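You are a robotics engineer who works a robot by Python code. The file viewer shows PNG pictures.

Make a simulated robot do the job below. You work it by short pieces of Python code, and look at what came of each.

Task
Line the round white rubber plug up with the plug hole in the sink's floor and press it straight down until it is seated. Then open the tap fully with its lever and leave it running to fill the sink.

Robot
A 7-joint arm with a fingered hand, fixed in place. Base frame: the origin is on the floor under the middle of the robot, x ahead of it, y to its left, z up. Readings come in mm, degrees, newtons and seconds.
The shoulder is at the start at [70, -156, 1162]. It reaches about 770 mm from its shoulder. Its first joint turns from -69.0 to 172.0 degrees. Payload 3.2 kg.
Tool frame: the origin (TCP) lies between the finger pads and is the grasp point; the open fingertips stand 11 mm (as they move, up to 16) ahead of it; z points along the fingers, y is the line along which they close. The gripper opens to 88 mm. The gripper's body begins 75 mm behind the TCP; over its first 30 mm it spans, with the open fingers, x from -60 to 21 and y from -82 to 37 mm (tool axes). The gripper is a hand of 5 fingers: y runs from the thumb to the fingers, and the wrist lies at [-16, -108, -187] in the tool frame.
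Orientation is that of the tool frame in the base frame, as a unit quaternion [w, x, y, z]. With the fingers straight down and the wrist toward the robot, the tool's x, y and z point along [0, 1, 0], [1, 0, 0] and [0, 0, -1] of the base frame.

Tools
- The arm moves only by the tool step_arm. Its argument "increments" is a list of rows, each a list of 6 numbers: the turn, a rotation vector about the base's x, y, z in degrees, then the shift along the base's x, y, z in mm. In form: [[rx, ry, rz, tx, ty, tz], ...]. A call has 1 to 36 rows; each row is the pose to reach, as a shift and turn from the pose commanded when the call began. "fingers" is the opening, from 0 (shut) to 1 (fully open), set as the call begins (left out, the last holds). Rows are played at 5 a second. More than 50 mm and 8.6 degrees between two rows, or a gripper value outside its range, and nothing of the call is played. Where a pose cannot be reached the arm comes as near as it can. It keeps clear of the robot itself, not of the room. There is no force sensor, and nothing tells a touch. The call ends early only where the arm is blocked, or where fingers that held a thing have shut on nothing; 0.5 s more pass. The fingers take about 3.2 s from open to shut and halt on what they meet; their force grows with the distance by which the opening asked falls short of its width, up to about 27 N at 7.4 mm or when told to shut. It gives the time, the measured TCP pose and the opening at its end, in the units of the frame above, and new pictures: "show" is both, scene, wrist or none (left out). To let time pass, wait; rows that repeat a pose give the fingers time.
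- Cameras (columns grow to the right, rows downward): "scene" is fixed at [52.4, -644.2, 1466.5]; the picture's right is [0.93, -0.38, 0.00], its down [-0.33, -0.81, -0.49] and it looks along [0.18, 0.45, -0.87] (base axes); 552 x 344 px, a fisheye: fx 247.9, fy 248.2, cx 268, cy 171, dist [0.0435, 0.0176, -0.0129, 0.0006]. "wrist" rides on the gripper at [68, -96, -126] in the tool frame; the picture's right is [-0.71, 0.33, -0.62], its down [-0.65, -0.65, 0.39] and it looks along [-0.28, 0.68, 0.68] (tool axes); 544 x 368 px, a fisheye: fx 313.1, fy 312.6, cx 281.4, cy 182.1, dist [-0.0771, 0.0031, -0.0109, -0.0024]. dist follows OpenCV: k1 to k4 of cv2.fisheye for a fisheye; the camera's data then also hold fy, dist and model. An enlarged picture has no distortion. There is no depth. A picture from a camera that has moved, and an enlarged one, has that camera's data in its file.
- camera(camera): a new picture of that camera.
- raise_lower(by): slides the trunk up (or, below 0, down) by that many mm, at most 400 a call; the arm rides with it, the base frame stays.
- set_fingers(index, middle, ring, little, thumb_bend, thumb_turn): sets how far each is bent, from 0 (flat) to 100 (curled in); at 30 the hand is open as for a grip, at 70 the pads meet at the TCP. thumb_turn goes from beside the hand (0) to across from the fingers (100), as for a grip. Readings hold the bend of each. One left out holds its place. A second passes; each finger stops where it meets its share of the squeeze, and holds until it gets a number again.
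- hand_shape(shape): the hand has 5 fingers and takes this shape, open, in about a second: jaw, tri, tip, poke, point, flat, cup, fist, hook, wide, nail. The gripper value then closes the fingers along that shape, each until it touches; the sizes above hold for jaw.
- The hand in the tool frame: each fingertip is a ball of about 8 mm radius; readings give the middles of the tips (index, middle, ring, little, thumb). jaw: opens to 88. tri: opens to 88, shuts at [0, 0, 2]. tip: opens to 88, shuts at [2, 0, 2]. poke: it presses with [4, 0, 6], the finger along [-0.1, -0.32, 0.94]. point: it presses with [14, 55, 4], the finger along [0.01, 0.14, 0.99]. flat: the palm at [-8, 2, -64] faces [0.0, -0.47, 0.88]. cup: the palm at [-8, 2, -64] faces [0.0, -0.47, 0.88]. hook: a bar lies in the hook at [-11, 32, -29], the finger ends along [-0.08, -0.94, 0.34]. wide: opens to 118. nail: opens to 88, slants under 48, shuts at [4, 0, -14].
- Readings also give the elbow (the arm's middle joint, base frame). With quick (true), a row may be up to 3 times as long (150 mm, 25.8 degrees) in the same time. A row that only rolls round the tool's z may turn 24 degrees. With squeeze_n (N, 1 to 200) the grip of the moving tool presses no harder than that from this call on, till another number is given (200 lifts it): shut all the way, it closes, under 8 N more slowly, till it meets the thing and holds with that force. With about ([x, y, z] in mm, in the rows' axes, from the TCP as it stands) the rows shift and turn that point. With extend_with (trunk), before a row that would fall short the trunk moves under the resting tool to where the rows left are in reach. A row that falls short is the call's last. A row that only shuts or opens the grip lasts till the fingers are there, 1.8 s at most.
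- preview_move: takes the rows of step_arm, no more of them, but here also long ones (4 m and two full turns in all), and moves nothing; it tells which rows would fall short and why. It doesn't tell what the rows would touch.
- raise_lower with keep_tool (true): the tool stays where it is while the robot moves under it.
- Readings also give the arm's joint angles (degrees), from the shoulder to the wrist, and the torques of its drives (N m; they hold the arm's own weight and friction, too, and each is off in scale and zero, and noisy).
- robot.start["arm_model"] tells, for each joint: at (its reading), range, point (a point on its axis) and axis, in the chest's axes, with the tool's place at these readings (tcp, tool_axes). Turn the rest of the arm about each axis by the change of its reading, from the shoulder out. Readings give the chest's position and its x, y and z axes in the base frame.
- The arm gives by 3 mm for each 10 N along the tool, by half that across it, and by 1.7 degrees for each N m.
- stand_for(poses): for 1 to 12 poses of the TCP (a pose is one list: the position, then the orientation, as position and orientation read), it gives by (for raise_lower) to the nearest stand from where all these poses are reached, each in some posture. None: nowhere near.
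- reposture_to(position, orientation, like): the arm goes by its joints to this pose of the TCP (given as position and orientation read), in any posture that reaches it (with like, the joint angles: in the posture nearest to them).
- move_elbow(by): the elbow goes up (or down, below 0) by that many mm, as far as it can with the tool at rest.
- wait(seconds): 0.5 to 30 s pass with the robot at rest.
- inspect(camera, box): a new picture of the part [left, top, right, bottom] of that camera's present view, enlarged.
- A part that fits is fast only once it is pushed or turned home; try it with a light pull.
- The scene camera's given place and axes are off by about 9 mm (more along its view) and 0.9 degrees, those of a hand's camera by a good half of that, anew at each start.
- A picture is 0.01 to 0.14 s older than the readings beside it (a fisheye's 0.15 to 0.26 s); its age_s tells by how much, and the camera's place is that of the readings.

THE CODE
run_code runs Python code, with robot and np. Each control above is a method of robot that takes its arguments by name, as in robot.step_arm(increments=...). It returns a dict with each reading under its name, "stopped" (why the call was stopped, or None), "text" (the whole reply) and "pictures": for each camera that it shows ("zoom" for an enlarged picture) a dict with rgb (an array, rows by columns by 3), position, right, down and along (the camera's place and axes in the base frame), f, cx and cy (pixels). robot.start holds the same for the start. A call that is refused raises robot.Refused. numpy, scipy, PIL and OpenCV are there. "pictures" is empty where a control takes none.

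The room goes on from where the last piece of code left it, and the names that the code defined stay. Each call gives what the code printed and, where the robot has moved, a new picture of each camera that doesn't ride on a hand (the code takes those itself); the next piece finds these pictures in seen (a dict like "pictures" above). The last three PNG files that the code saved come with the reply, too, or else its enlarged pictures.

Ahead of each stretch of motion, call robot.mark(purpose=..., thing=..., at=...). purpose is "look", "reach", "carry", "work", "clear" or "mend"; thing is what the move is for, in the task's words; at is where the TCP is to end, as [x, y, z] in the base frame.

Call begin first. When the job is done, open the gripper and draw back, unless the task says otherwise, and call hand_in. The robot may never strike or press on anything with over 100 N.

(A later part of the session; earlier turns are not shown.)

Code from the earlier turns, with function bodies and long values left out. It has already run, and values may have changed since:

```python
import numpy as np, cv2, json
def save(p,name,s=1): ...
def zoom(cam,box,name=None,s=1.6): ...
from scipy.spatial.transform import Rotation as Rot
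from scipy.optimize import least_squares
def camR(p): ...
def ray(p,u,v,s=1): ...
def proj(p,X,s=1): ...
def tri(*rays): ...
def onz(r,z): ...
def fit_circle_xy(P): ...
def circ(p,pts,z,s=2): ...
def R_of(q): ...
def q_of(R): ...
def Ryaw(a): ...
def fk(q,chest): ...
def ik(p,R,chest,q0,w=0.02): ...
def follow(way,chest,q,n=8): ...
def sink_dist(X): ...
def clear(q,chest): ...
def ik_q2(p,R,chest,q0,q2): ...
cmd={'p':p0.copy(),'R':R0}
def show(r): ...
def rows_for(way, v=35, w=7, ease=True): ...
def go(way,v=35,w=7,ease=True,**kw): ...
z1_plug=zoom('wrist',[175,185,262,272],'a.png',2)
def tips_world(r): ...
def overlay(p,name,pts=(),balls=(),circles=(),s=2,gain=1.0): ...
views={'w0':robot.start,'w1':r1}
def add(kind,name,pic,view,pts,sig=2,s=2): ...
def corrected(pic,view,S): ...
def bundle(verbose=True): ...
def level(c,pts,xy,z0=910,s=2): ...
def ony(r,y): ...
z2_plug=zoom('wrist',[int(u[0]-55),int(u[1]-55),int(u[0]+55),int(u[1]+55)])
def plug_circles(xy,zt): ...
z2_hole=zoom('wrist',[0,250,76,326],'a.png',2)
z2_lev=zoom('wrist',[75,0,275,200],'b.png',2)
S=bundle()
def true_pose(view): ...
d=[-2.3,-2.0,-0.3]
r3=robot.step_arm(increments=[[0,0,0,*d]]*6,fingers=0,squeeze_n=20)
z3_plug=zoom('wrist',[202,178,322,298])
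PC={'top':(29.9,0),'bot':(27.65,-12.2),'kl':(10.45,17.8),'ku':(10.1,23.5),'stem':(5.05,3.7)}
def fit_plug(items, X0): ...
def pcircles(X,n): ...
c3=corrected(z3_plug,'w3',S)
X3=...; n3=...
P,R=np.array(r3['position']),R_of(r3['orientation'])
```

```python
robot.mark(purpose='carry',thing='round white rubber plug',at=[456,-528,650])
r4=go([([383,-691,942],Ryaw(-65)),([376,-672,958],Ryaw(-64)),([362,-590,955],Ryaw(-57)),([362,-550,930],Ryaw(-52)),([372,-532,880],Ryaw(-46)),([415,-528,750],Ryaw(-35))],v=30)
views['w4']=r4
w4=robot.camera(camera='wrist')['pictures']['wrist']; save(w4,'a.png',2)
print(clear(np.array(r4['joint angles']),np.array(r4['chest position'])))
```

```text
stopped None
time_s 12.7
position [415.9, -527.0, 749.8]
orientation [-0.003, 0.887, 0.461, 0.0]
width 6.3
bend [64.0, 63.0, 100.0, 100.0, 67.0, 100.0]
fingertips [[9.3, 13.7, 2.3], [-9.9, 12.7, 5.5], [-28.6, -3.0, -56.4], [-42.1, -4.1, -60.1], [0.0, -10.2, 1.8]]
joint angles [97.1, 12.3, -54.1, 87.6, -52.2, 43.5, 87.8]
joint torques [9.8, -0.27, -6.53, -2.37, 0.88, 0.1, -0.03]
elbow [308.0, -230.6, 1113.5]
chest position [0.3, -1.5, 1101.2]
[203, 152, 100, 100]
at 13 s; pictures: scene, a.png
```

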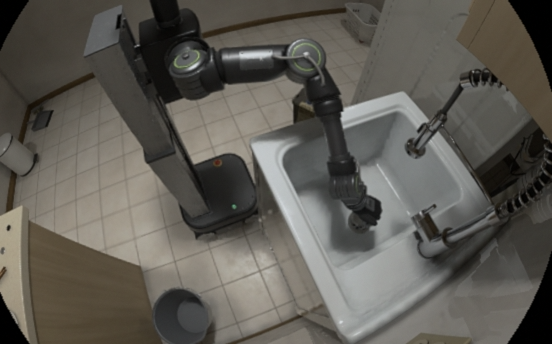

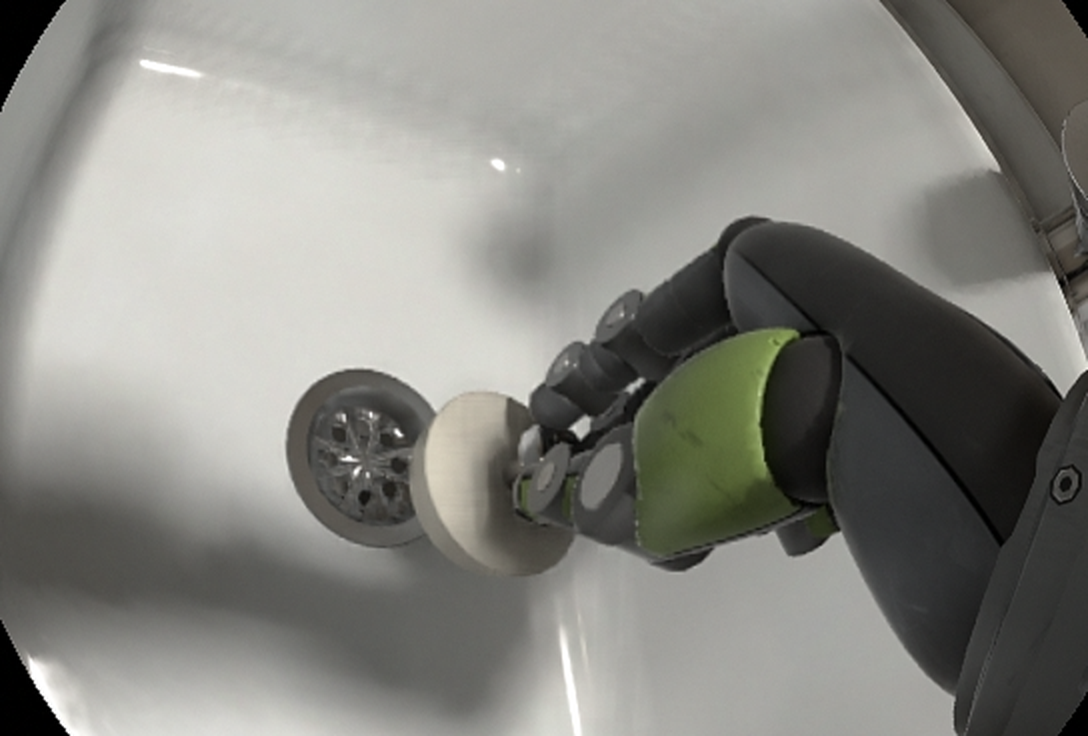

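```python
z4_plug=zoom('wrist',[192,178,312,298],'a.png',2)
z4_hole=zoom('wrist',[130,175,240,285],'b.png',2)
```

```text
at 13 s; pictures: a.png, b.png
```

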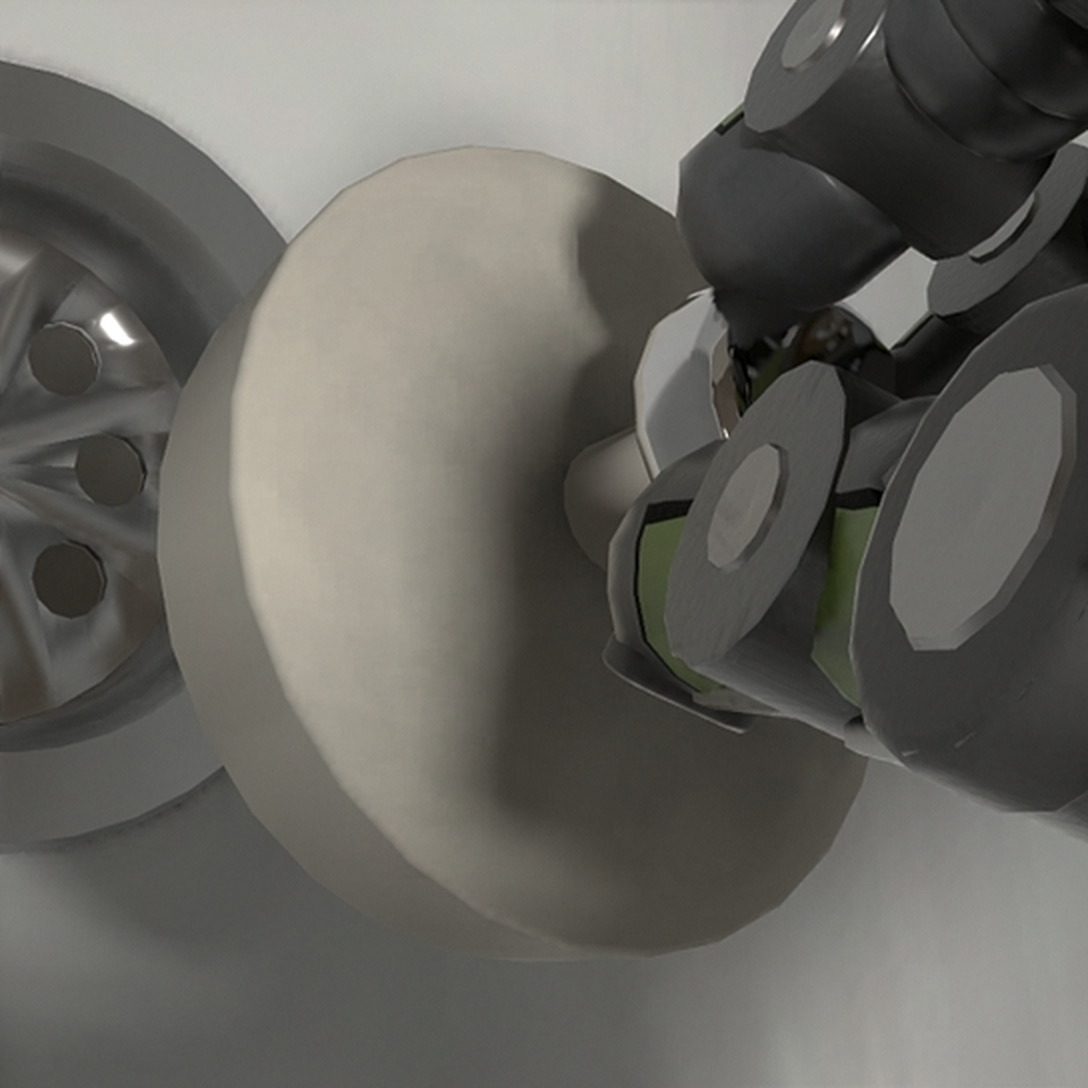

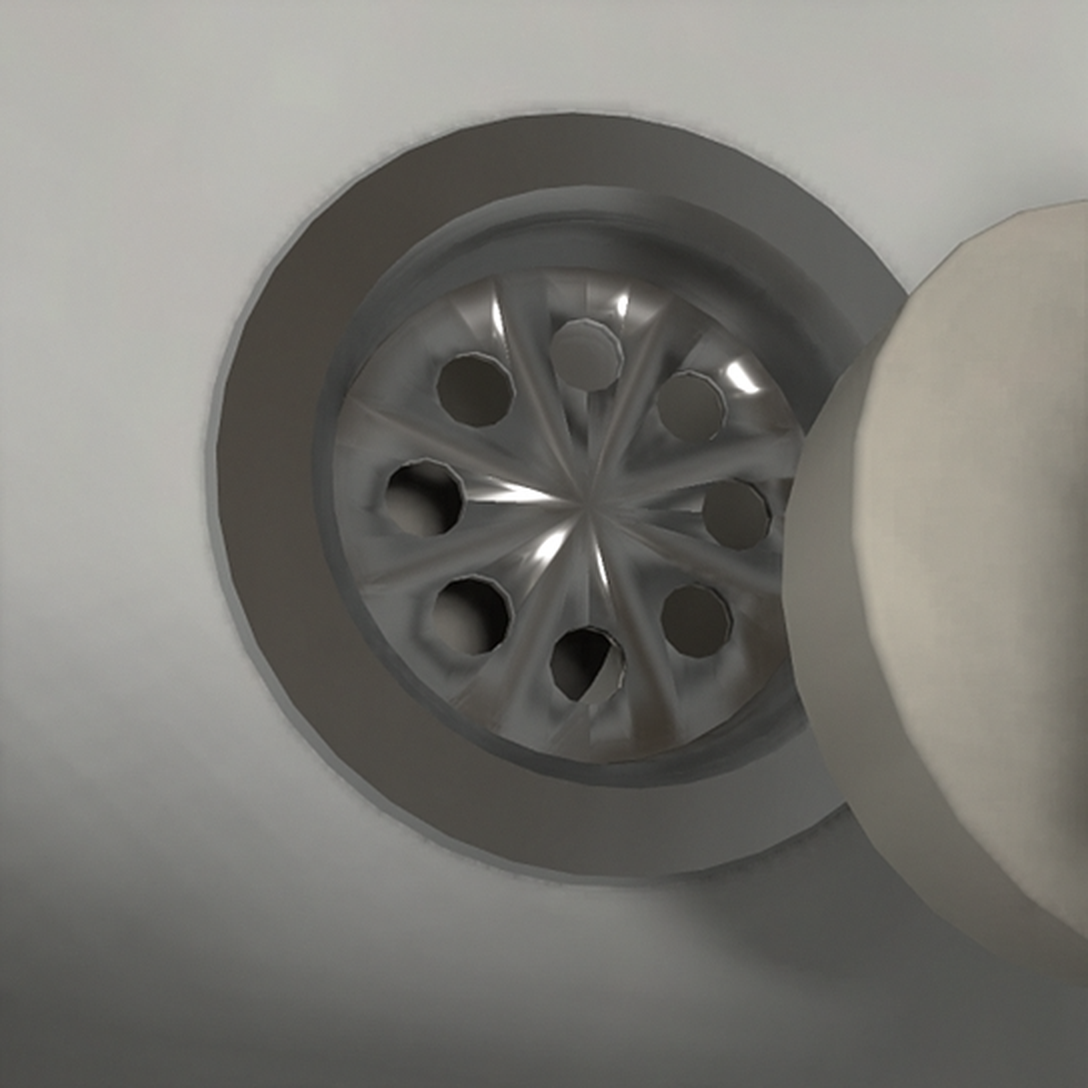

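```python
c4=corrected(z4_plug,'w4',S)
X4,n4=fit_plug([(c4,'top',[(232,400),(250,315),(287,244),(340,191),(400,159),(470,146),(540,152),(610,178),(670,218),(230,495),(248,595),(283,690),(335,780),(405,860),(485,914),(565,945),(650,956),(720,941),(785,902),(832,845)]),
 (c4,'bot',[(184,385),(162,465),(158,555),(172,650),(205,738),(255,820),(320,885),(390,933),(470,958)]),
 (c4,'kl',[(655,325),(636,375),(637,435),(692,299)]),(c4,'ku',[(711,357),(714,415),(830,305),(890,350)]),(c4,'stem',[(564,485),(580,452),(572,530),(592,562)])],[415,-530,725])
P,R=np.array(r4['position']),R_of(r4['orientation']); print(R.inv().apply(X4-P),R.inv().apply(n4))
ring4=[(217,450),(232,345),(275,258),(345,187),(430,137),(570,112),(670,125),(770,165),(850,225),(900,285),(225,560),(270,665),(345,760),(440,830),(550,870),(650,876),(750,855),(835,808)]
def fit_ring(c,pts,rad=42.97):
    D=[ray(c,u,v,2) for u,v in pts]
    s=least_squares(lambda x:[np.linalg.norm(onz(d,x[2])[:2]-x[:2])-rad for d in D],[456,-528,618]); return s.x,np.std(s.fun)
print(fit_ring(corrected(z4_hole,'w4',S),ring4))
```

```text
plug [ 418.24 -525.77  724.75] tilt deg (x,y) [ 3.54 -6.43] rms 0.29 sd [0.1  0.19 0.28] [0.28 0.3 ]
[ 2.28  1.34 25.05] [-0.05  0.11 -0.99]
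(array([ 457.81, -528.29,  617.73]), np.float64(0.16021728807612412))
at 13 s; pictures: none, as the robot has not moved
```

```python
def level_pose(Xt,nt,R,target):
    n=R.apply(nt); ax=np.cross(n,[0,0,1.]); dR=Rot.from_rotvec(ax/np.linalg.norm(ax)*np.arccos(n[2])); Rn=dR*R
    return np.array(target)-Rn.apply(Xt),Rn
Xt,nt=R.inv().apply(X4-P),R.inv().apply(n4)
ch=np.array(r4['chest position'])
for yaw in (-35,-25,-15):
    q=np.array(r4['joint angles'])
    for z in (645,618):
        pp,RR=level_pose(Xt,nt,Ryaw(yaw),[457.3,-528.2,z]); q,e=ik(pp,RR,ch,q); print(yaw,z,pp,q.round(0),clear(q,ch),fk(q,ch)[2][[3,5]].round(0).tolist())
    for q2 in (28,35):
        q,e=ik_q2(pp,RR,ch,q,q2); print('   ',q.round(0),clear(q,ch),fk(q,ch)[2][3].round(0))
q=np.array(r4['joint angles'])
for q2 in (12,20,28,35):
    q,e=ik_q2(cmd['p'],cmd['R'],ch,q,q2); print('now',q.round(0),clear(q,ch),fk(q,ch)[2][3].round(0))
```

```text
-35 645 [ 453.42 -526.65  669.84] [ 79.  12. -49.  70. -29.  35.  79.] [128, 67, 49, 123] [[300.0, -229.0, 1038.0], [345.0, -459.0, 844.0]]
-35 618 [ 453.42 -526.65  642.84] [ 74.  14. -47.  64. -27.  32.  78.] [107, 44, 33, 123] [[291.0, -236.0, 1017.0], [345.0, -459.0, 817.0]]
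    [ 85.  28. -26.  64. -30.  25.  52.] [146, 85, 75, 123] [ 280. -283. 1056.]
    [ 88.  35. -17.  64. -29.  22.  39.] [157, 102, 91, 123] [ 268. -305. 1067.]
-25 645 [ 453.21 -527.35  669.84] [ 78.  17. -48.  67. -34.  42.  73.] [127, 69, 62, 113] [[293.0, -248.0, 1037.0], [335.0, -479.0, 844.0]]
-25 618 [ 453.21 -527.35  642.84] [ 73.  19. -45.  60. -32.  39.  72.] [106, 48, 47, 113] [[283.0, -255.0, 1016.0], [335.0, -479.0, 817.0]]
    [ 81.  28. -31.  60. -40.  34.  60.] [133, 80, 77, 113] [ 276. -285. 1043.]
    [ 84.  35. -21.  60. -45.  29.  50.] [147, 100, 94, 113] [ 264. -306. 1057.]
-15 645 [ 453.12 -528.07  669.84] [ 77.  22. -47.  62. -40.  48.  69.] [122, 74, 73, 106] [[283.0, -267.0, 1032.0], [328.0, -501.0, 844.0]]
-15 618 [ 453.12 -528.07  642.84] [ 71.  24. -44.  54. -38.  46.  69.] [101, 58, 58, 106] [[270.0, -274.0, 1011.0], [328.0, -501.0, 817.0]]
    [ 75.  28. -37.  54. -44.  43.  64.] [114, 73, 74, 106] [ 268. -287. 1024.]
    [ 79.  35. -25.  54. -54.  38.  57.] [131, 96, 87, 106] [ 259. -308. 1041.]
now [ 96.  12. -55.  87. -51.  44.  88.] [199, 147, 99, 99] [ 309. -230. 1109.]
now [106.  20. -46.  87. -57.  36.  79.] [212, 177, 99, 99] [ 293. -259. 1145.]
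now [114.  28. -40.  87. -61.  28.  70.] [218, 199, 99, 99] [ 271. -288. 1168.]
now [120.  35. -35.  87. -63.  21.  62.] [220, 211, 99, 99] [ 249. -311. 1180.]
at 13 s; pictures: none, as the robot has not moved
```

```python
pp,RR=level_pose(Xt,nt,Ryaw(-25),[457.3,-528.2,642])
robot.mark(purpose='carry',thing='round white rubber plug',at=[float(a) for a in pp])
r=robot.move_elbow(by=55); show(r)
r5=go([(pp+[-6,0,25],RR),(pp,RR)],v=28)
views['w5']=r5
print(clear(np.array(r5['joint angles']),np.array(r5['chest position'])))
z5=zoom('wrist',[160,180,310,330],'a.png',2)
```

```text
stopped None
time_s 13.8
position [415.2, -528.3, 749.6]
orientation [-0.002, 0.887, 0.461, 0.0]
width 6.3
bend [64.0, 63.0, 100.0, 100.0, 67.0, 100.0]
fingertips [[9.3, 13.7, 2.3], [-9.9, 12.7, 5.5], [-28.6, -3.0, -56.4], [-42.1, -4.1, -60.1], [-1.2, -10.8, 1.8]]
joint angles [113.5, 26.6, -40.9, 87.6, -60.7, 28.8, 71.3]
joint torques [9.8, -2.96, -3.47, -4.4, 0.4, 0.18, 0.03]
elbow [277.5, -281.7, 1167.2]
chest position [-0.1, -2.0, 1100.9]
stopped None
time_s 15.4
position [452.8, -527.4, 666.1]
orientation [0.059, 0.842, 0.536, 0.005]
width 7.1
bend [64.0, 65.0, 100.0, 100.0, 68.0, 100.0]
fingertips [[9.3, 13.7, 2.3], [-9.0, 11.5, 4.2], [-28.6, -3.0, -56.4], [-42.1, -4.1, -60.1], [1.2, -11.0, 1.7]]
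joint angles [89.4, 29.4, -30.1, 67.3, -43.1, 33.1, 55.0]
joint torques [10.78, -0.23, -3.78, -3.54, 0.73, 0.33, -0.02]
elbow [276.3, -289.3, 1076.6]
chest position [0.3, -1.8, 1100.9]
[165, 109, 99, 113]
at 15 s; pictures: scene, a.png
```

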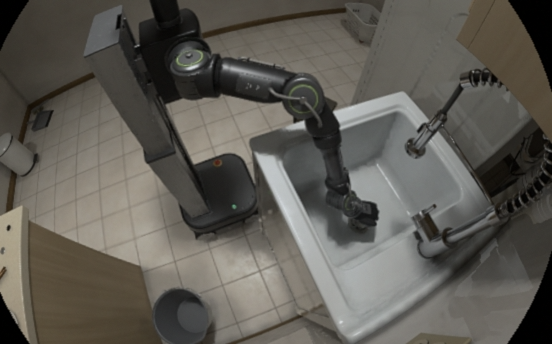

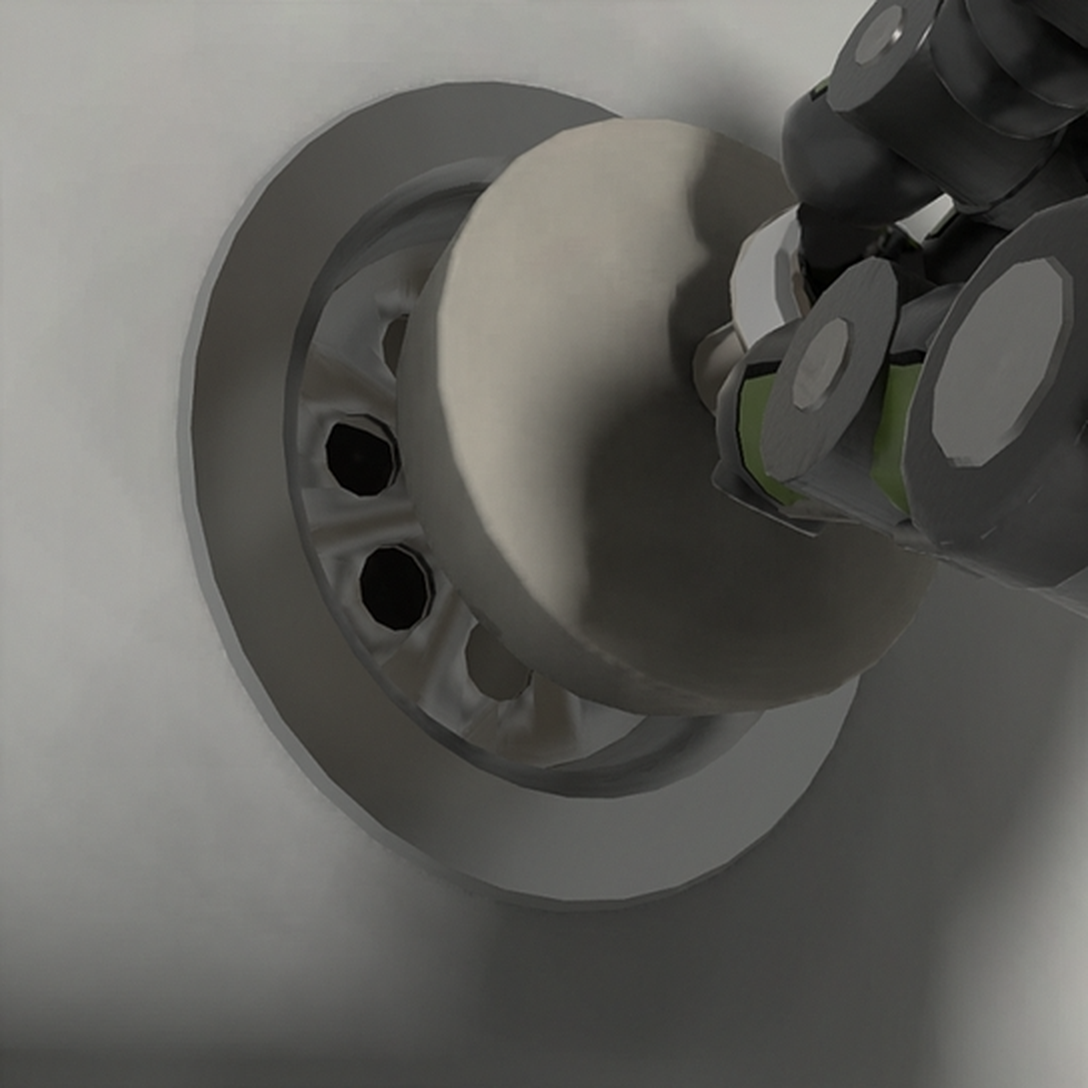

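```python
c5=corrected(z5,'w5',S)
X5,n5=fit_plug([(c5,'top',[(437,330),(449,262),(477,201),(516,159),(563,131),(618,118),(675,121),(730,140),(775,164),(441,405),(459,480),(490,552),(535,612),(590,660),(655,697),(770,709),(830,694),(877,660),(914,614)]),
 (c5,'bot',[(412,315),(397,385),(399,460),(415,530),(450,590),(495,645),(550,685),(610,710),(670,716)]),
 (c5,'kl',[(745,238),(730,280),(733,320),(775,215)]),(c5,'ku',[(786,255),(792,297)]),(c5,'stem',[(693,365),(705,338),(699,395)])],[457,-528,642])
ring5=[(191,390),(200,320),(222,255),(260,195),(305,147),(360,110),(420,87),(480,81),(540,87),(600,107),(193,470),(210,560),(240,640),(280,715),(335,785),(400,838),(470,878),(545,898),(610,901),(680,888),(745,855),(800,800),(838,740),(856,690)]
H5,e=fit_ring(c5,ring5); print(H5,e)
print(circ(c5,[(283,420),(293,335),(320,265),(365,210),(420,174),(490,156),(290,500),(315,585),(360,660),(415,725),(480,770),(550,795),(620,797),(690,778),(745,735)],H5[2]))
P,R=np.array(r5['position']),R_of(r5['orientation']); Xt,nt=R.inv().apply(X5-P),R.inv().apply(n5); print(Xt,nt,cmd['p'])
overlay(c5,'b.png',circles=pcircles(X5,n5)+[(H5,42.97)],gain=1.4)
```

```text
plug [ 455.05 -528.66  639.58] tilt deg (x,y) [1.63 4.08] rms 0.42 sd [0.23 0.34 0.47] [0.46 0.47]
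[ 456.14 -530.02  616.26] 0.19588205393930108
(array([ 456.25, -529.9 ]), np.float64(33.9618085217179), np.float64(0.12084810064778523))
[ 1.28 -0.22 26.61] [ 0.02  0.1  -0.99] [ 453.21 -527.35  666.84]
at 15 s; pictures: b.png
```

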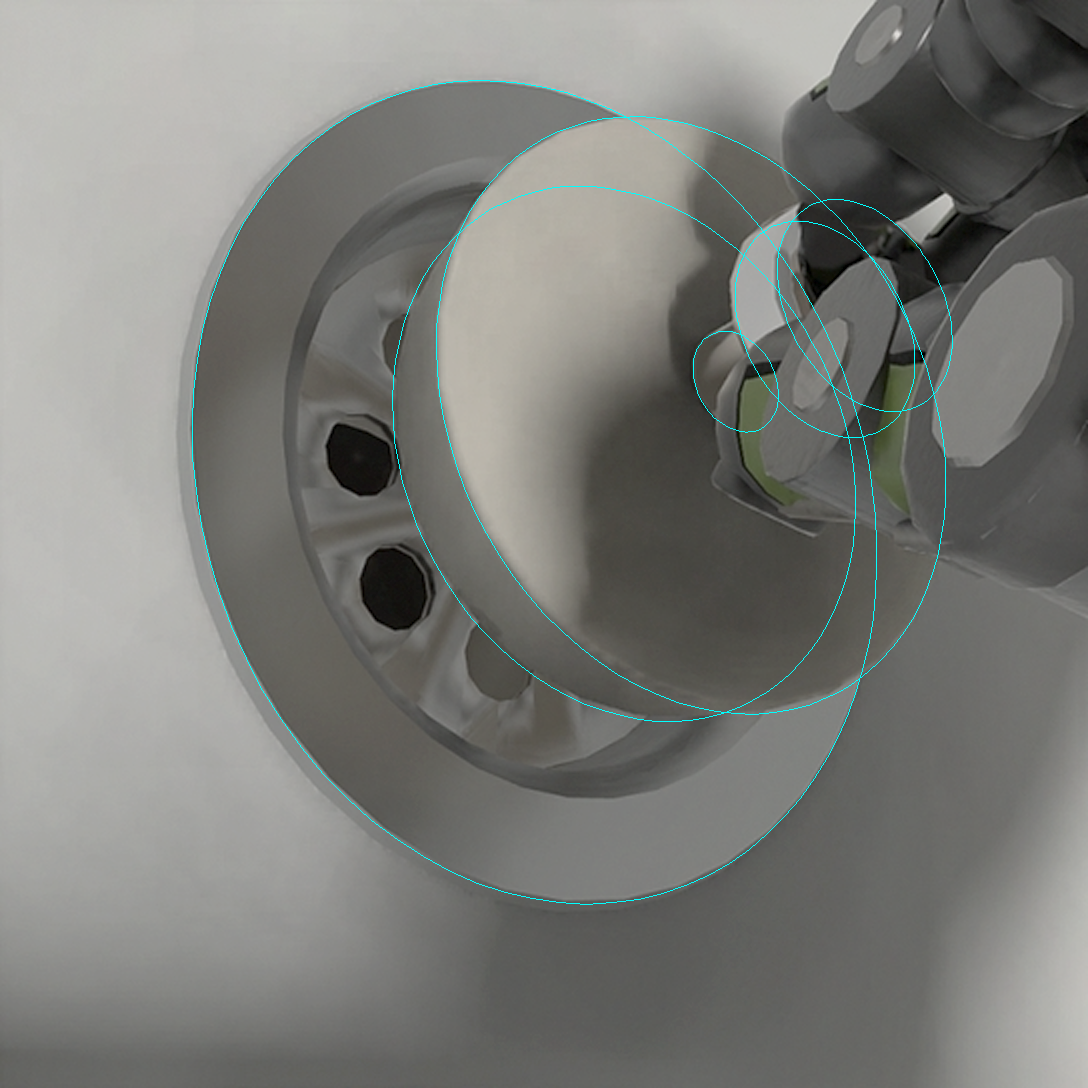

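```python
c1=corrected(z1_plug,'w1',S)
G={1:[(c1,'top',[(203,440),(222,330),(290,213),(400,130),(525,102),(650,128),(780,213),(920,425),(944,550),(922,690),(830,832),(680,903),(500,885),(380,815),(270,692),(212,550)]),
 (c1,'bot',[(181,385),(161,520),(185,650),(260,780),(370,868),(500,910)]),(c1,'stem',[(568,432),(560,462),(572,505),(605,535),(632,541)]),
 (c1,'kl',[(610,322),(590,380),(598,440),(640,510),(700,553),(750,561)]),(c1,'ku',[(645,395),(680,470),(750,530),(805,535),(855,510),(897,420),(880,355),(800,262),(740,247),(690,262)])],
 3:[(c3,'top',[(149,440),(160,345),(205,240),(300,148),(420,116),(520,131),(600,172),(165,550),(195,655),(265,780),(350,865),(540,950),(640,936),(740,870)]),
 (c3,'bot',[(110,365),(82,490),(95,610),(150,745),(235,855),(330,920),(420,945)]),
 (c3,'kl',[(578,325),(562,385),(572,445),(610,290)]),(c3,'ku',[(622,370),(635,310),(700,255),(760,268),(820,325),(850,400)]),(c3,'stem',[(497,470),(510,438),(503,510)])],
 4:[(c4,'top',[(232,400),(250,315),(287,244),(340,191),(400,159),(470,146),(540,152),(610,178),(670,218),(230,495),(248,595),(283,690),(335,780),(405,860),(485,914),(565,945),(650,956),(720,941),(785,902),(832,845)]),
 (c4,'bot',[(184,385),(162,465),(158,555),(172,650),(205,738),(255,820),(320,885),(390,933),(470,958)]),
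 (c4,'kl',[(655,325),(636,375),(637,435),(692,299)]),(c4,'ku',[(711,357),(714,415),(830,305),(890,350)]),(c4,'stem',[(564,485),(580,452),(572,530),(592,562)])],
 5:[(c5,'top',[(437,330),(449,262),(477,201),(516,159),(563,131),(618,118),(675,121),(730,140),(775,164),(441,405),(459,480),(490,552),(535,612),(590,660),(655,697),(770,709),(830,694),(877,660),(914,614)]),
 (c5,'bot',[(412,315),(397,385),(399,460),(415,530),(450,590),(495,645),(550,685),(610,710),(670,716)]),
 (c5,'kl',[(745,238),(730,280),(733,320),(775,215)]),(c5,'ku',[(786,255),(792,297)]),(c5,'stem',[(693,365),(705,338),(699,395)])]}
GR={g:[(k,c['position'],np.array([ray(c,u,v,2)[1] for u,v in pts])) for c,k,pts in it] for g,it in G.items()}
ks=['bot','kl','ku','stem']
def f(x):
    pc={'top':(29.9,0),**{k:x[2*i:2*i+2] for i,k in enumerate(ks)}}; out=[]
    for j,g in enumerate(GR):
        y=x[8+5*j:13+5*j]; n=np.array([y[3],y[4],1]); n/=np.linalg.norm(n)
        for k,o,d in GR[g]:
            rad,h=pc[k]; C=y[:3]+h*n; t=((C-o)@n)/(d@n); out.append(np.linalg.norm(o+d*t[:,None]-C,axis=1)-rad)
    return np.concatenate(out)
s=least_squares(f,np.r_[[v for k in ks for v in PC[k]],*[[*X,0,0] for X in (S['plug'][:3],X3,X4,X5)]])
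print(s.x[:8],np.std(s.fun))
for j,g in enumerate(GR): print(g,s.x[8+5*j:11+5*j],np.degrees(s.x[11+5*j:13+5*j]))
fit_plug([it for it in G[5] if it[1] in('top','bot')],X5);fit_plug([it for it in G[5] if it[1]!='bot'],X5);fit_plug([it for it in G[5] if it[1]=='top'],X5)
```

```text
[ 27.4  -12.67  10.82  18.2    9.91  23.95   5.02   3.69] 0.2319851166644716
1 [ 383.65 -692.01  902.19] [0.02 0.  ]
3 [ 386.81 -695.04  904.31] [-0.17 -2.89]
4 [ 418.35 -526.1   724.26] [ 3.27 -6.1 ]
5 [ 455.16 -528.9   639.27] [1.38 4.28]
plug [ 455.54 -529.62  638.27] tilt deg (x,y) [0.55 4.91] rms 0.17 sd [0.11 0.16 0.23] [0.24 0.31]
plug [ 454.73 -528.12  640.07] tilt deg (x,y) [1.94 3.65] rms 0.44 sd [0.31 0.46 0.55] [0.49 0.54]
plug [ 455.36 -529.32  638.59] tilt deg (x,y) [0.75 4.52] rms 0.14 sd [0.14 0.21 0.25] [0.22 0.35]
at 15 s; pictures: none, as the robot has not moved
```

```python
X5=np.array([455.3,-529.2,638.8]); n5=np.array([np.radians(0.8),np.radians(4.3),1]); n5/=np.linalg.norm(n5)
Xt,nt=R.inv().apply(X5-P),R.inv().apply(n5)
off=0.5*(cmd['p']-P)
pa,Ra=level_pose(Xt,nt,cmd['R'],[456.2,-530.0,632]); pb=pa+[0,0,-13]
robot.mark(purpose='carry',thing='round white rubber plug',at=[float(a) for a in pb])
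r6=go([(pa+off,Ra),(pb+off,Ra)],v=5,w=2.5)
views['w6']=r6
print(clear(np.array(r6['joint angles']),np.array(r6['chest position'])),cmd['p'])
z6=zoom('wrist',[180,165,330,315]); overlay(z6,'a.png',gain=1.4)
```

```text
stopped None
time_s 17.0
position [454.0, -530.2, 647.6]
orientation [0.032, 0.844, 0.534, 0.031]
width 6.6
bend [64.0, 65.0, 100.0, 100.0, 67.0, 100.0]
fingertips [[9.3, 13.7, 2.3], [-9.0, 11.5, 4.2], [-28.6, -3.0, -56.4], [-42.1, -4.1, -60.1], [1.2, -11.0, 1.7]]
joint angles [83.1, 33.5, -25.8, 58.2, -51.4, 33.2, 64.5]
joint torques [9.7, 1.48, -2.8, -4.54, 0.6, 0.26, 0.11]
elbow [265.8, -303.7, 1050.5]
chest position [0.2, -1.8, 1100.9]
[142, 100, 95, 112] [ 453.52 -530.22  646.69]
at 17 s; pictures: scene, a.png
```

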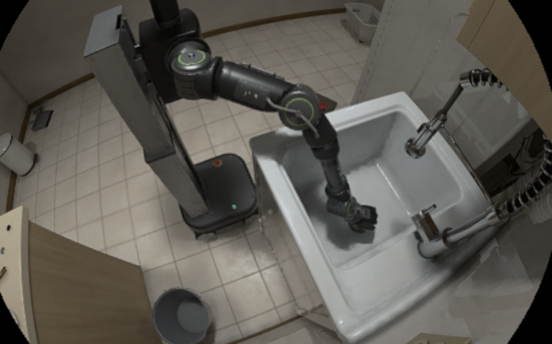

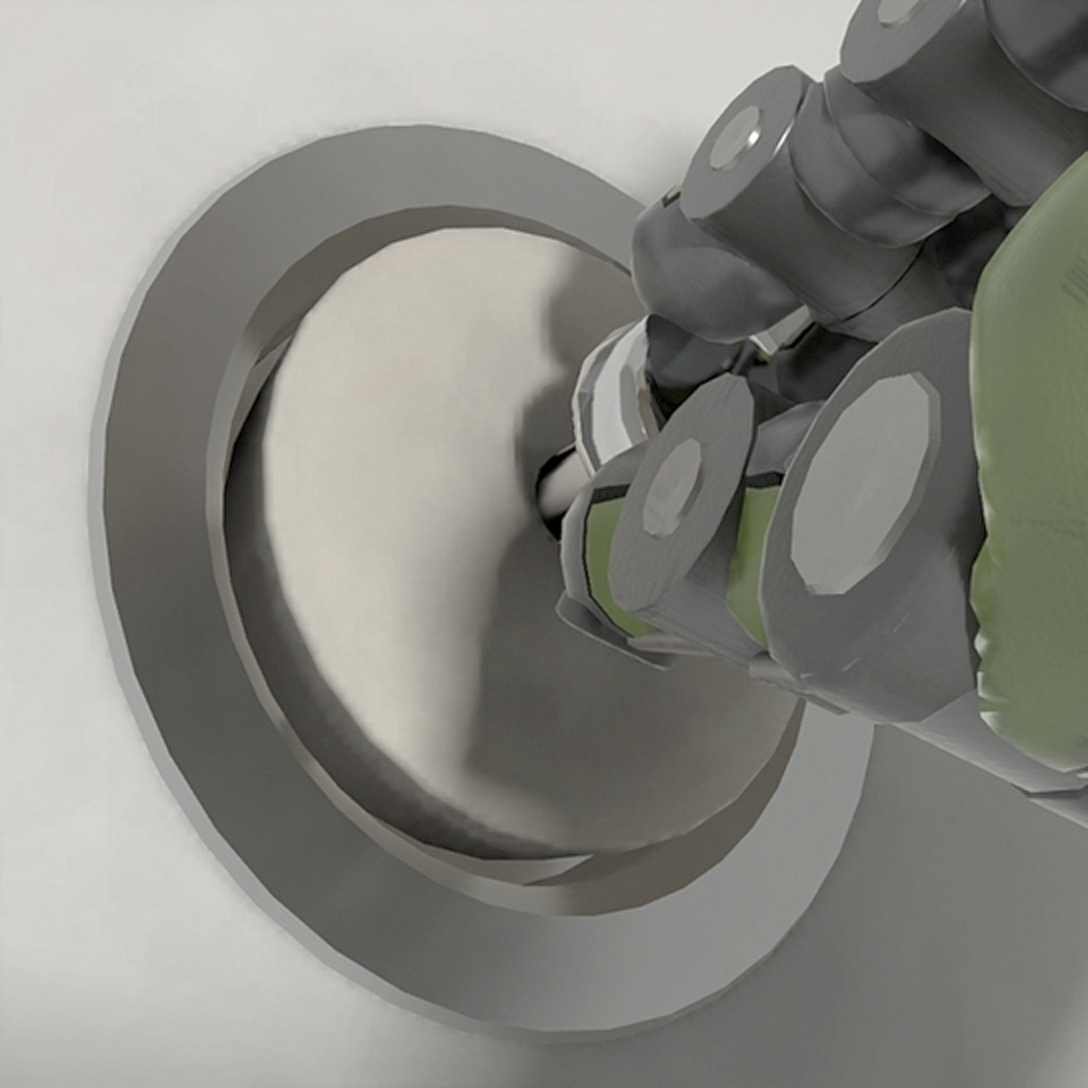

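```python
c6=corrected(z6,'w6',S)
X6,n6=fit_plug([(c6,'top',[(263,455),(274,380),(303,318),(341,272),(392,243),(450,229),(510,228),(570,244),(625,272),(270,535),(292,615),(328,690),(380,755),(440,806),(505,838),(630,850),(690,832),(740,797),(780,745),(800,700)])],[456,-530,619])
ring6=[(104,450),(114,375),(140,305),(178,242),(228,190),(285,153),(350,130),(415,124),(480,131),(545,153),(605,185),(107,540),(130,640),(165,730),(215,820),(280,895),(350,958),(430,1003),(510,1027),(590,1031),(665,1016),(740,975),(800,912),(843,835),(870,755)]
H6,e=fit_ring(c6,ring6); print(H6,e,X6-H6)
def fit_free(c,pts,xy): return level(c,pts,xy,610)
print('grate edge',fit_free(c6,[(262,362),(240,400),(228,450),(525,884),(560,873),(590,857)],H6[:2]))
print('grate edge5',fit_free(c5,[(300,385),(312,330),(335,290),(380,258),(445,240),(545,768),(590,755),(640,722)],H5[:2]))
```

```text
plug [ 455.62 -529.55  620.26] tilt deg (x,y) [0.9  1.73] rms 0.13 sd [0.14 0.19 0.25] [0.21 0.31]
[ 456.16 -530.75  615.25] 0.21707824421236732 [-0.53  1.2   5.01]
grate edge (array([607.23,  29.15]), np.float64(0.39))
grate edge5 (array([605.82,  28.56]), np.float64(0.51))
at 17 s; pictures: none, as the robot has not moved
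```

```python
pc_=cmd['p']+[0.4,-0.9,-9]
robot.mark(purpose='work',thing='round white rubber plug',at=[float(a) for a in pc_])
r7=go([(cmd['p']+[0.4,-0.9,-2],cmd['R']),(pc_,cmd['R'])],v=2.5)
views['w7']=r7; print(cmd['p'])
z7=zoom('wrist',[180,165,330,315]); overlay(z7,'a.png',gain=1.4)
```

```text
stopped None
time_s 18.3
position [454.8, -530.3, 643.3]
orientation [0.034, 0.844, 0.534, 0.031]
width 6.6
bend [64.0, 65.0, 100.0, 100.0, 67.0, 100.0]
fingertips [[9.3, 13.7, 2.3], [-9.0, 11.5, 4.2], [-28.6, -3.0, -56.4], [-42.1, -4.1, -60.1], [0.7, -12.0, 2.3]]
joint angles [81.0, 34.0, -24.9, 55.5, -51.8, 32.8, 65.6]
joint torques [5.99, 0.83, -0.97, -2.26, -0.27, -0.13, -0.06]
elbow [263.7, -304.1, 1043.8]
chest position [-0.9, 0.4, 1100.6]
[ 453.92 -531.12  637.69]
at 18 s; pictures: scene, a.png
```

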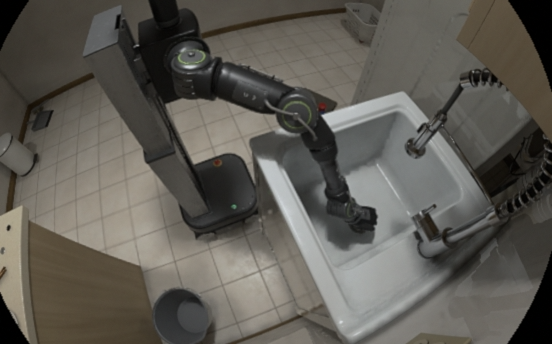

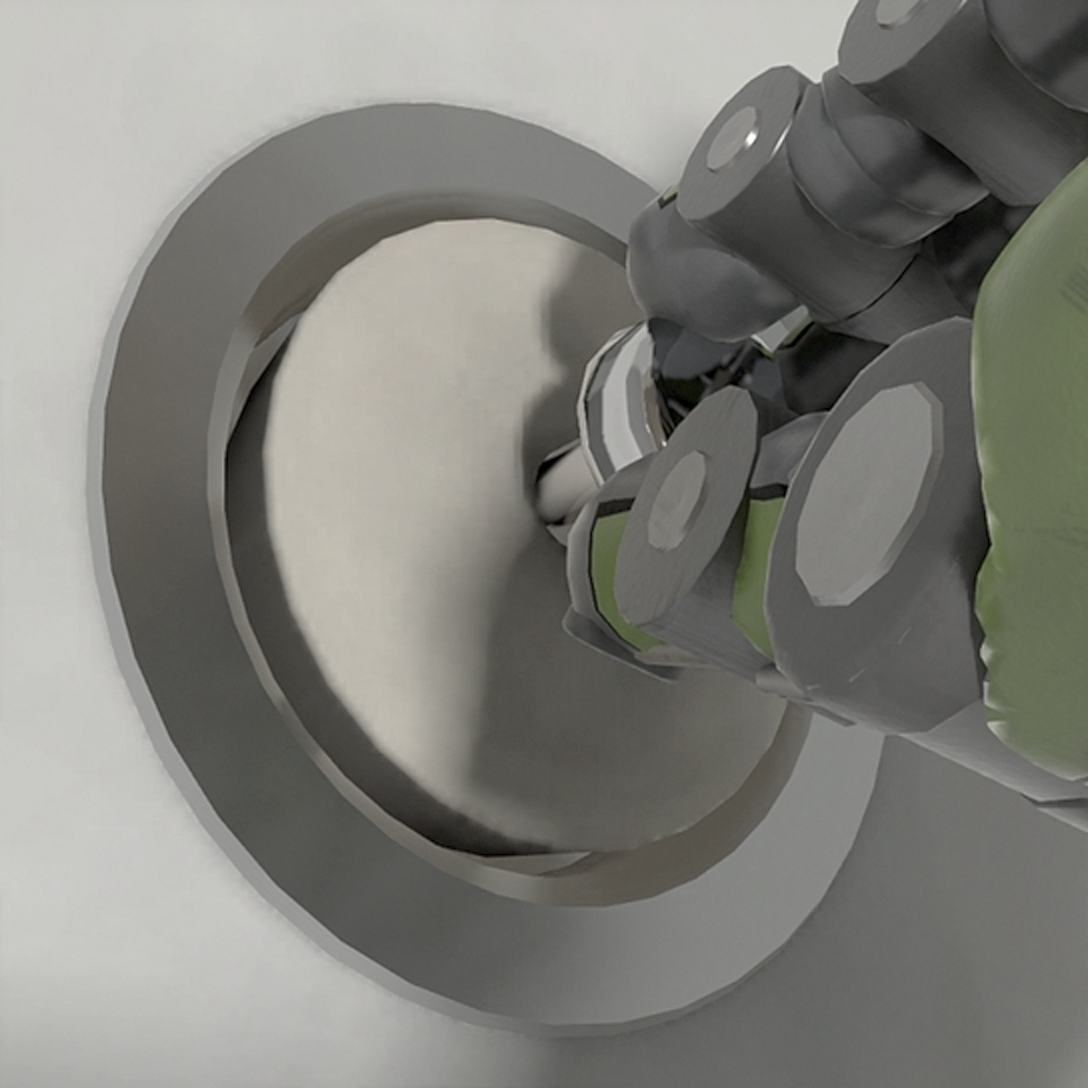

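```python
from scipy.ndimage import map_coordinates, gaussian_filter
c7=corrected(z7,'w7',S)
X7,n7=fit_plug([(c7,'top',[(264,450),(275,375),(303,313),(340,267),(388,236),(445,220),(505,220),(565,237),(620,265),(271,530),(292,610),(326,688),(376,754),(437,805),(505,838),(625,850),(682,833),(735,798),(770,748),(790,700)])],[456,-530,619])
ring7=[(104,440),(114,360),(140,288),(178,223),(228,170),(285,132),(350,109),(418,102),(490,111),(557,135),(620,167),(107,530),(130,630),(165,720),(218,810),(285,890),(360,955),(440,1000),(520,1022),(600,1024),(675,1007),(750,965),(810,902),(855,828),(880,755)]
H7,e=fit_ring(c7,ring7); print(H7,e,X7-H7)
def jac(q,ch):
    J=np.zeros((3,7))
    for i in range(7):
        d=np.zeros(7); d[i]=0.01; J[:,i]=(fk(q+d,ch)[0]-fk(q,ch)[0])/np.radians(0.01)/1000
    return J
def force(ra,rb):
    J=jac(np.array(rb['joint angles']),np.array(rb['chest position'])); return np.linalg.lstsq(J.T,np.array(rb['joint torques'])-np.array(ra['joint torques']),rcond=None)[0]
print(force(r6,r7),force(r5,r7))
```

```text
plug [ 457.06 -530.3   618.06] tilt deg (x,y) [-0.31 -0.18] rms 0.14 sd [0.14 0.19 0.25] [0.21 0.3 ]
[ 457.49 -530.36  616.29] 0.1855492023834257 [-0.43  0.06  1.76]
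[  0.38   0.79 -10.13] [  5.34  -5.59 -18.28]
at 18 s; pictures: none, as the robot has not moved
```

```python
pc_=cmd['p']+[0,0,-4.5]
robot.mark(purpose='work',thing='round white rubber plug',at=[float(a) for a in pc_])
r8=go([(pc_,cmd['R'])],v=2.5)
views['w8']=r8; print(cmd['p'],force(r5,r8))
z8=zoom('wrist',[180,165,330,315]); overlay(z8,'a.png',gain=1.4)
```

```text
stopped None
time_s 19.2
position [454.3, -529.0, 642.1]
orientation [0.035, 0.843, 0.535, 0.033]
width 7.0
bend [63.0, 71.0, 100.0, 100.0, 67.0, 100.0]
fingertips [[9.6, 15.4, 2.5], [-13.7, 6.0, 1.4], [-28.6, -3.0, -56.4], [-42.1, -4.1, -60.1], [0.4, -9.5, 2.0]]
joint angles [80.0, 34.2, -24.5, 54.5, -52.0, 32.9, 66.0]
joint torques [5.94, 1.33, -2.05, -2.22, 0.18, -0.74, -0.38]
elbow [261.0, -305.0, 1044.5]
chest position [-2.4, 1.9, 1102.2]
[ 453.92 -531.12  633.19] [  5.69  -8.11 -19.03]
at 19 s; pictures: scene, a.png
```

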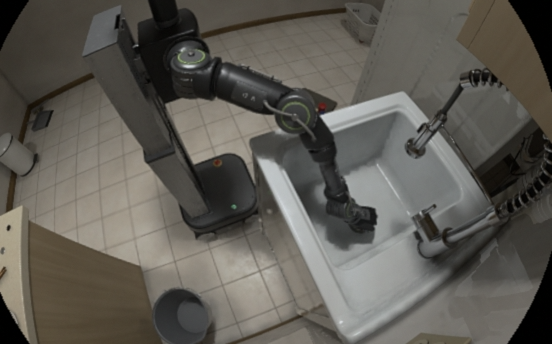

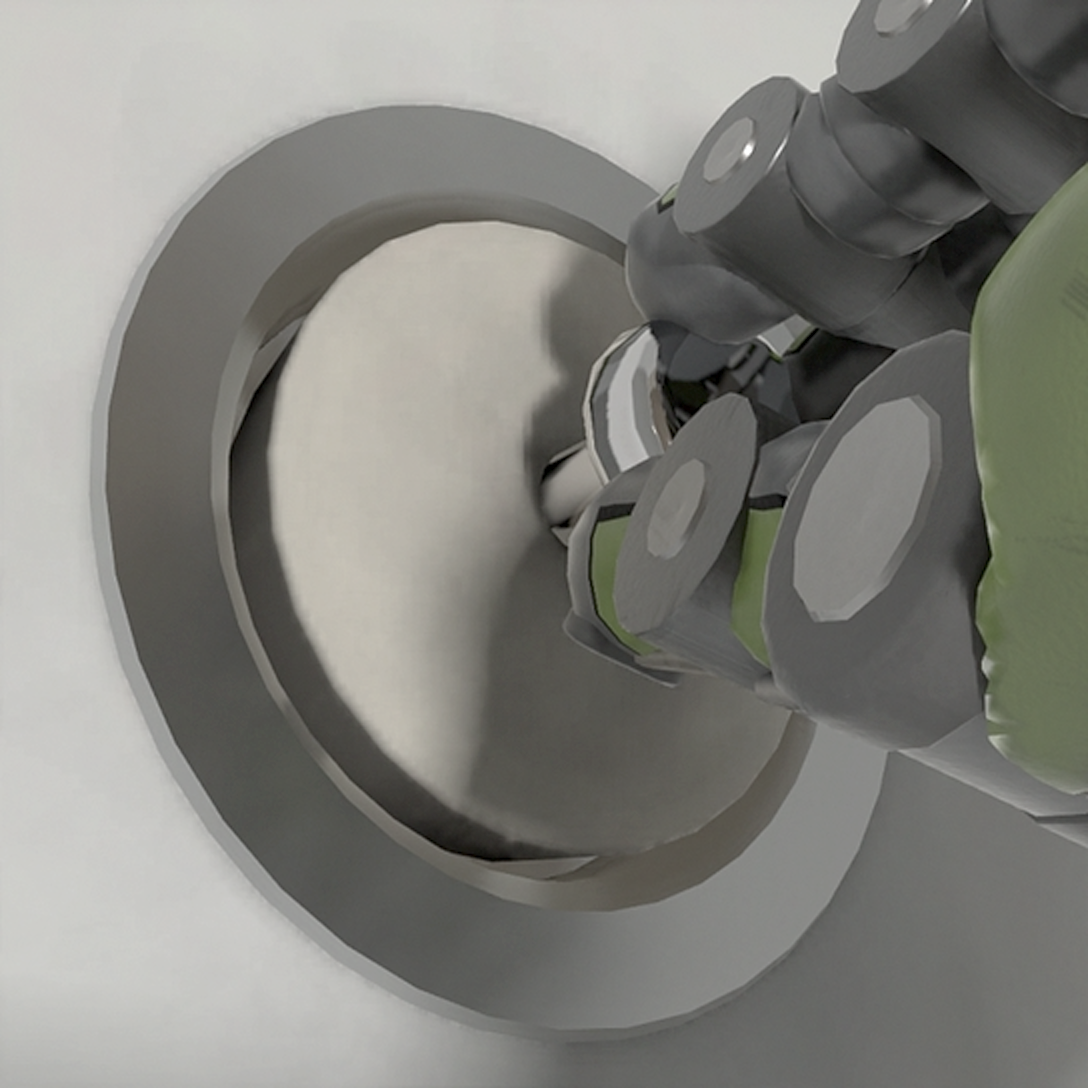

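```python
pc_=cmd['p'].copy(); pc_[2]=646.2
robot.mark(purpose='work',thing='round white rubber plug',at=[float(a) for a in pc_])
r9=go([(pc_,cmd['R'])],v=4.5)
views['w9']=r9; print(cmd['p'],force(r5,r9))
z9=zoom('wrist',[180,165,330,315]); overlay(z9,'a.png',gain=1.4)
def edge_pts(c,X,rad,n,angs,half=10,sign=0,s=2):
    im=gaussian_filter(np.asarray(c['rgb']).astype(float).mean(2),0.7); out=[]
    a=np.cross([0,1,0],n); a/=np.linalg.norm(a); b=np.cross(n,a)
    for t in np.radians(angs):
        u=proj(c,X+rad*(np.cos(t)*a+np.sin(t)*b))[0]; u2=proj(c,X+rad*(np.cos(t+.01)*a+np.sin(t+.01)*b))[0]; tg=(u2-u)/np.linalg.norm(u2-u); nn=np.array([tg[1],-tg[0]])
        if nn@(u-proj(c,X)[0])<0: nn=-nn
        ds=np.arange(-half,half+.01,0.25); pr=np.mean([map_coordinates(im,((u+k*tg)[None]+ds[:,None]*nn).T[::-1],order=1) for k in range(-3,4)],axis=0)
        g=np.gradient(pr); g=np.abs(g) if sign==0 else g*sign; out.append((u+ds[np.argmax(g)]*nn+.5)*s-.5)
    return out
def ang_of(c,pts,X): return [round(float(np.degrees(np.arctan2(*(onz(ray(c,u,v,2),X[2])-X)[[1,0]])))) for u,v in pts]
print(ang_of(c7,ring7,H7))
```

```text
stopped None
time_s 20.7
position [453.7, -529.9, 649.3]
orientation [0.031, 0.844, 0.534, 0.032]
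width 2.5
bend [60.0, 74.0, 100.0, 100.0, 72.0, 100.0]
fingertips [[9.9, 17.1, 3.0], [-9.4, -3.0, -0.6], [-27.6, -2.9, -54.4], [-42.2, -4.7, -59.0], [0.5, -7.0, 1.8]]
joint angles [82.9, 33.8, -25.7, 57.7, -51.9, 33.2, 64.9]
joint torques [9.11, 0.7, -2.39, -4.75, 0.59, 0.17, 0.03]
elbow [263.4, -303.2, 1048.1]
chest position [-1.2, -1.8, 1100.3]
[ 453.92 -531.12  646.2 ] [  8.03  -7.95 -13.31]
[94, 85, 75, 65, 54, 43, 32, 21, 9, -2, -13, 104, 115, 124, 135, 146, 156, 166, 176, -173, -163, -150, -137, -123, -112]
at 21 s; pictures: scene, a.png
```

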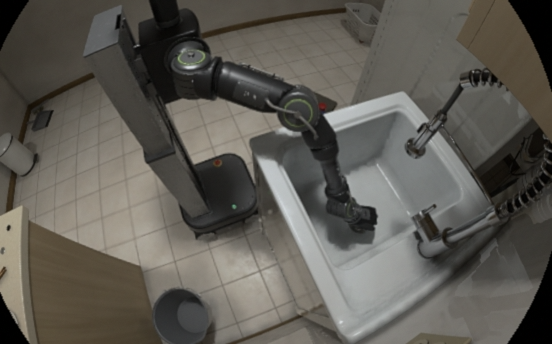

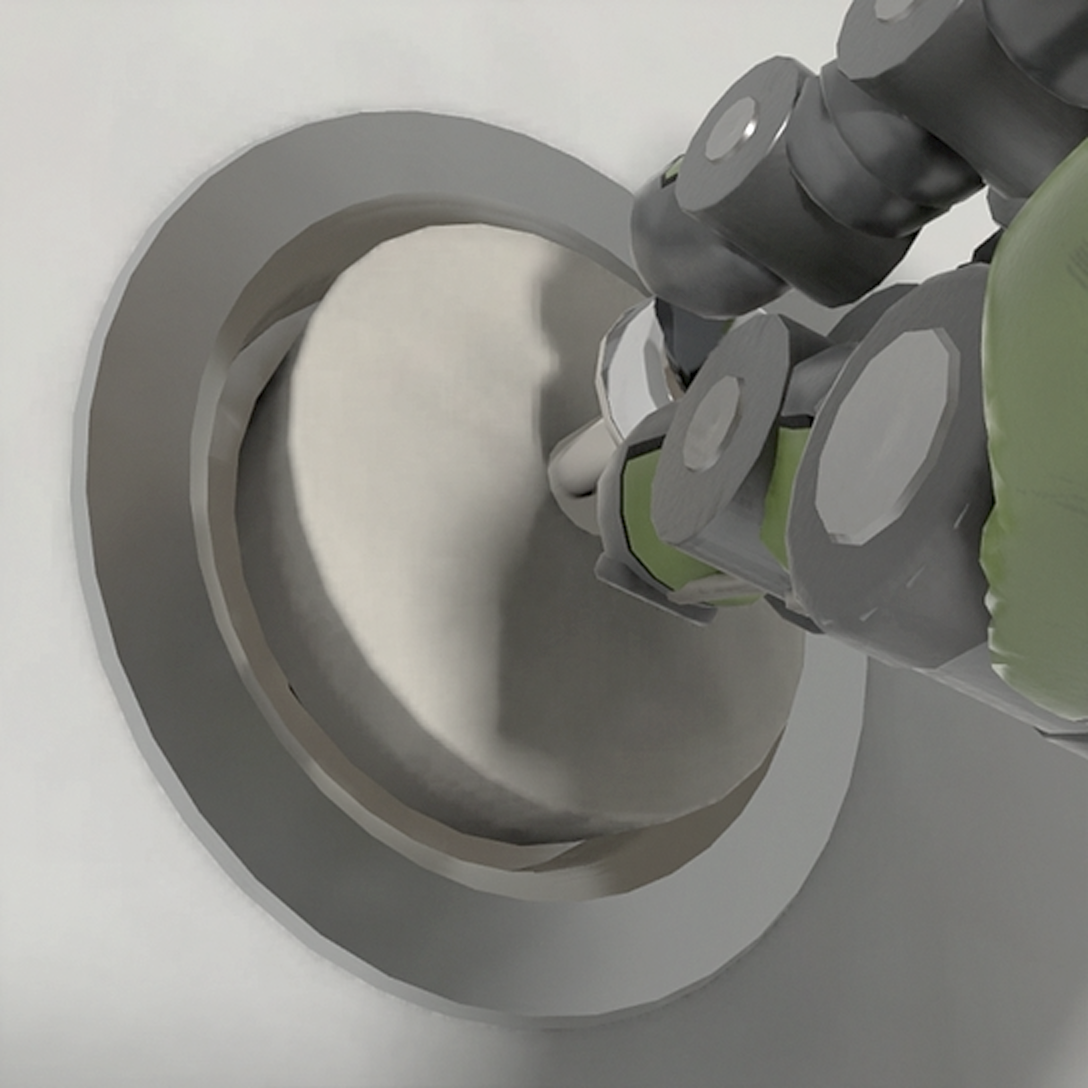

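```python
c9=corrected(z9,'w9',S)
X9,n9=fit_plug([(c9,'top',[(287,445),(293,375),(310,315),(339,273),(382,241),(432,225),(487,224),(545,238),(600,265),(298,520),(325,595),(368,665),(425,728),(490,778),(555,810),(620,827),(680,819),(730,793),(770,752),(795,700)]),
 (c9,'bot',[(250,415),(236,490),(240,570),(265,645),(305,715),(360,780),(425,825),(500,845)])],[456,-530,619])
ring9=[(87,450),(96,365),(120,290),(158,228),(205,178),(260,140),(322,117),(390,110),(460,117),(530,138),(595,170),(91,540),(112,635),(147,725),(198,815),(265,890),(340,953),(420,997),(500,1017),(580,1018),(660,1002),(733,958),(792,895),(835,820),(860,740)]
H9,e=fit_ring(c9,ring9); print(H9,e,X9-H9)
zs9=zoom('scene',[337,196,387,246]); overlay(zs9,'b.png',gain=1.8)
```

```text
plug [ 457.41 -530.73  621.13] tilt deg (x,y) [ 5.89 -2.36] rms 0.22 sd [0.16 0.21 0.31] [0.24 0.32]
[ 456.74 -528.84  617.11] 0.17189677000446796 [ 0.67 -1.9   4.02]
at 21 s; pictures: b.png
```

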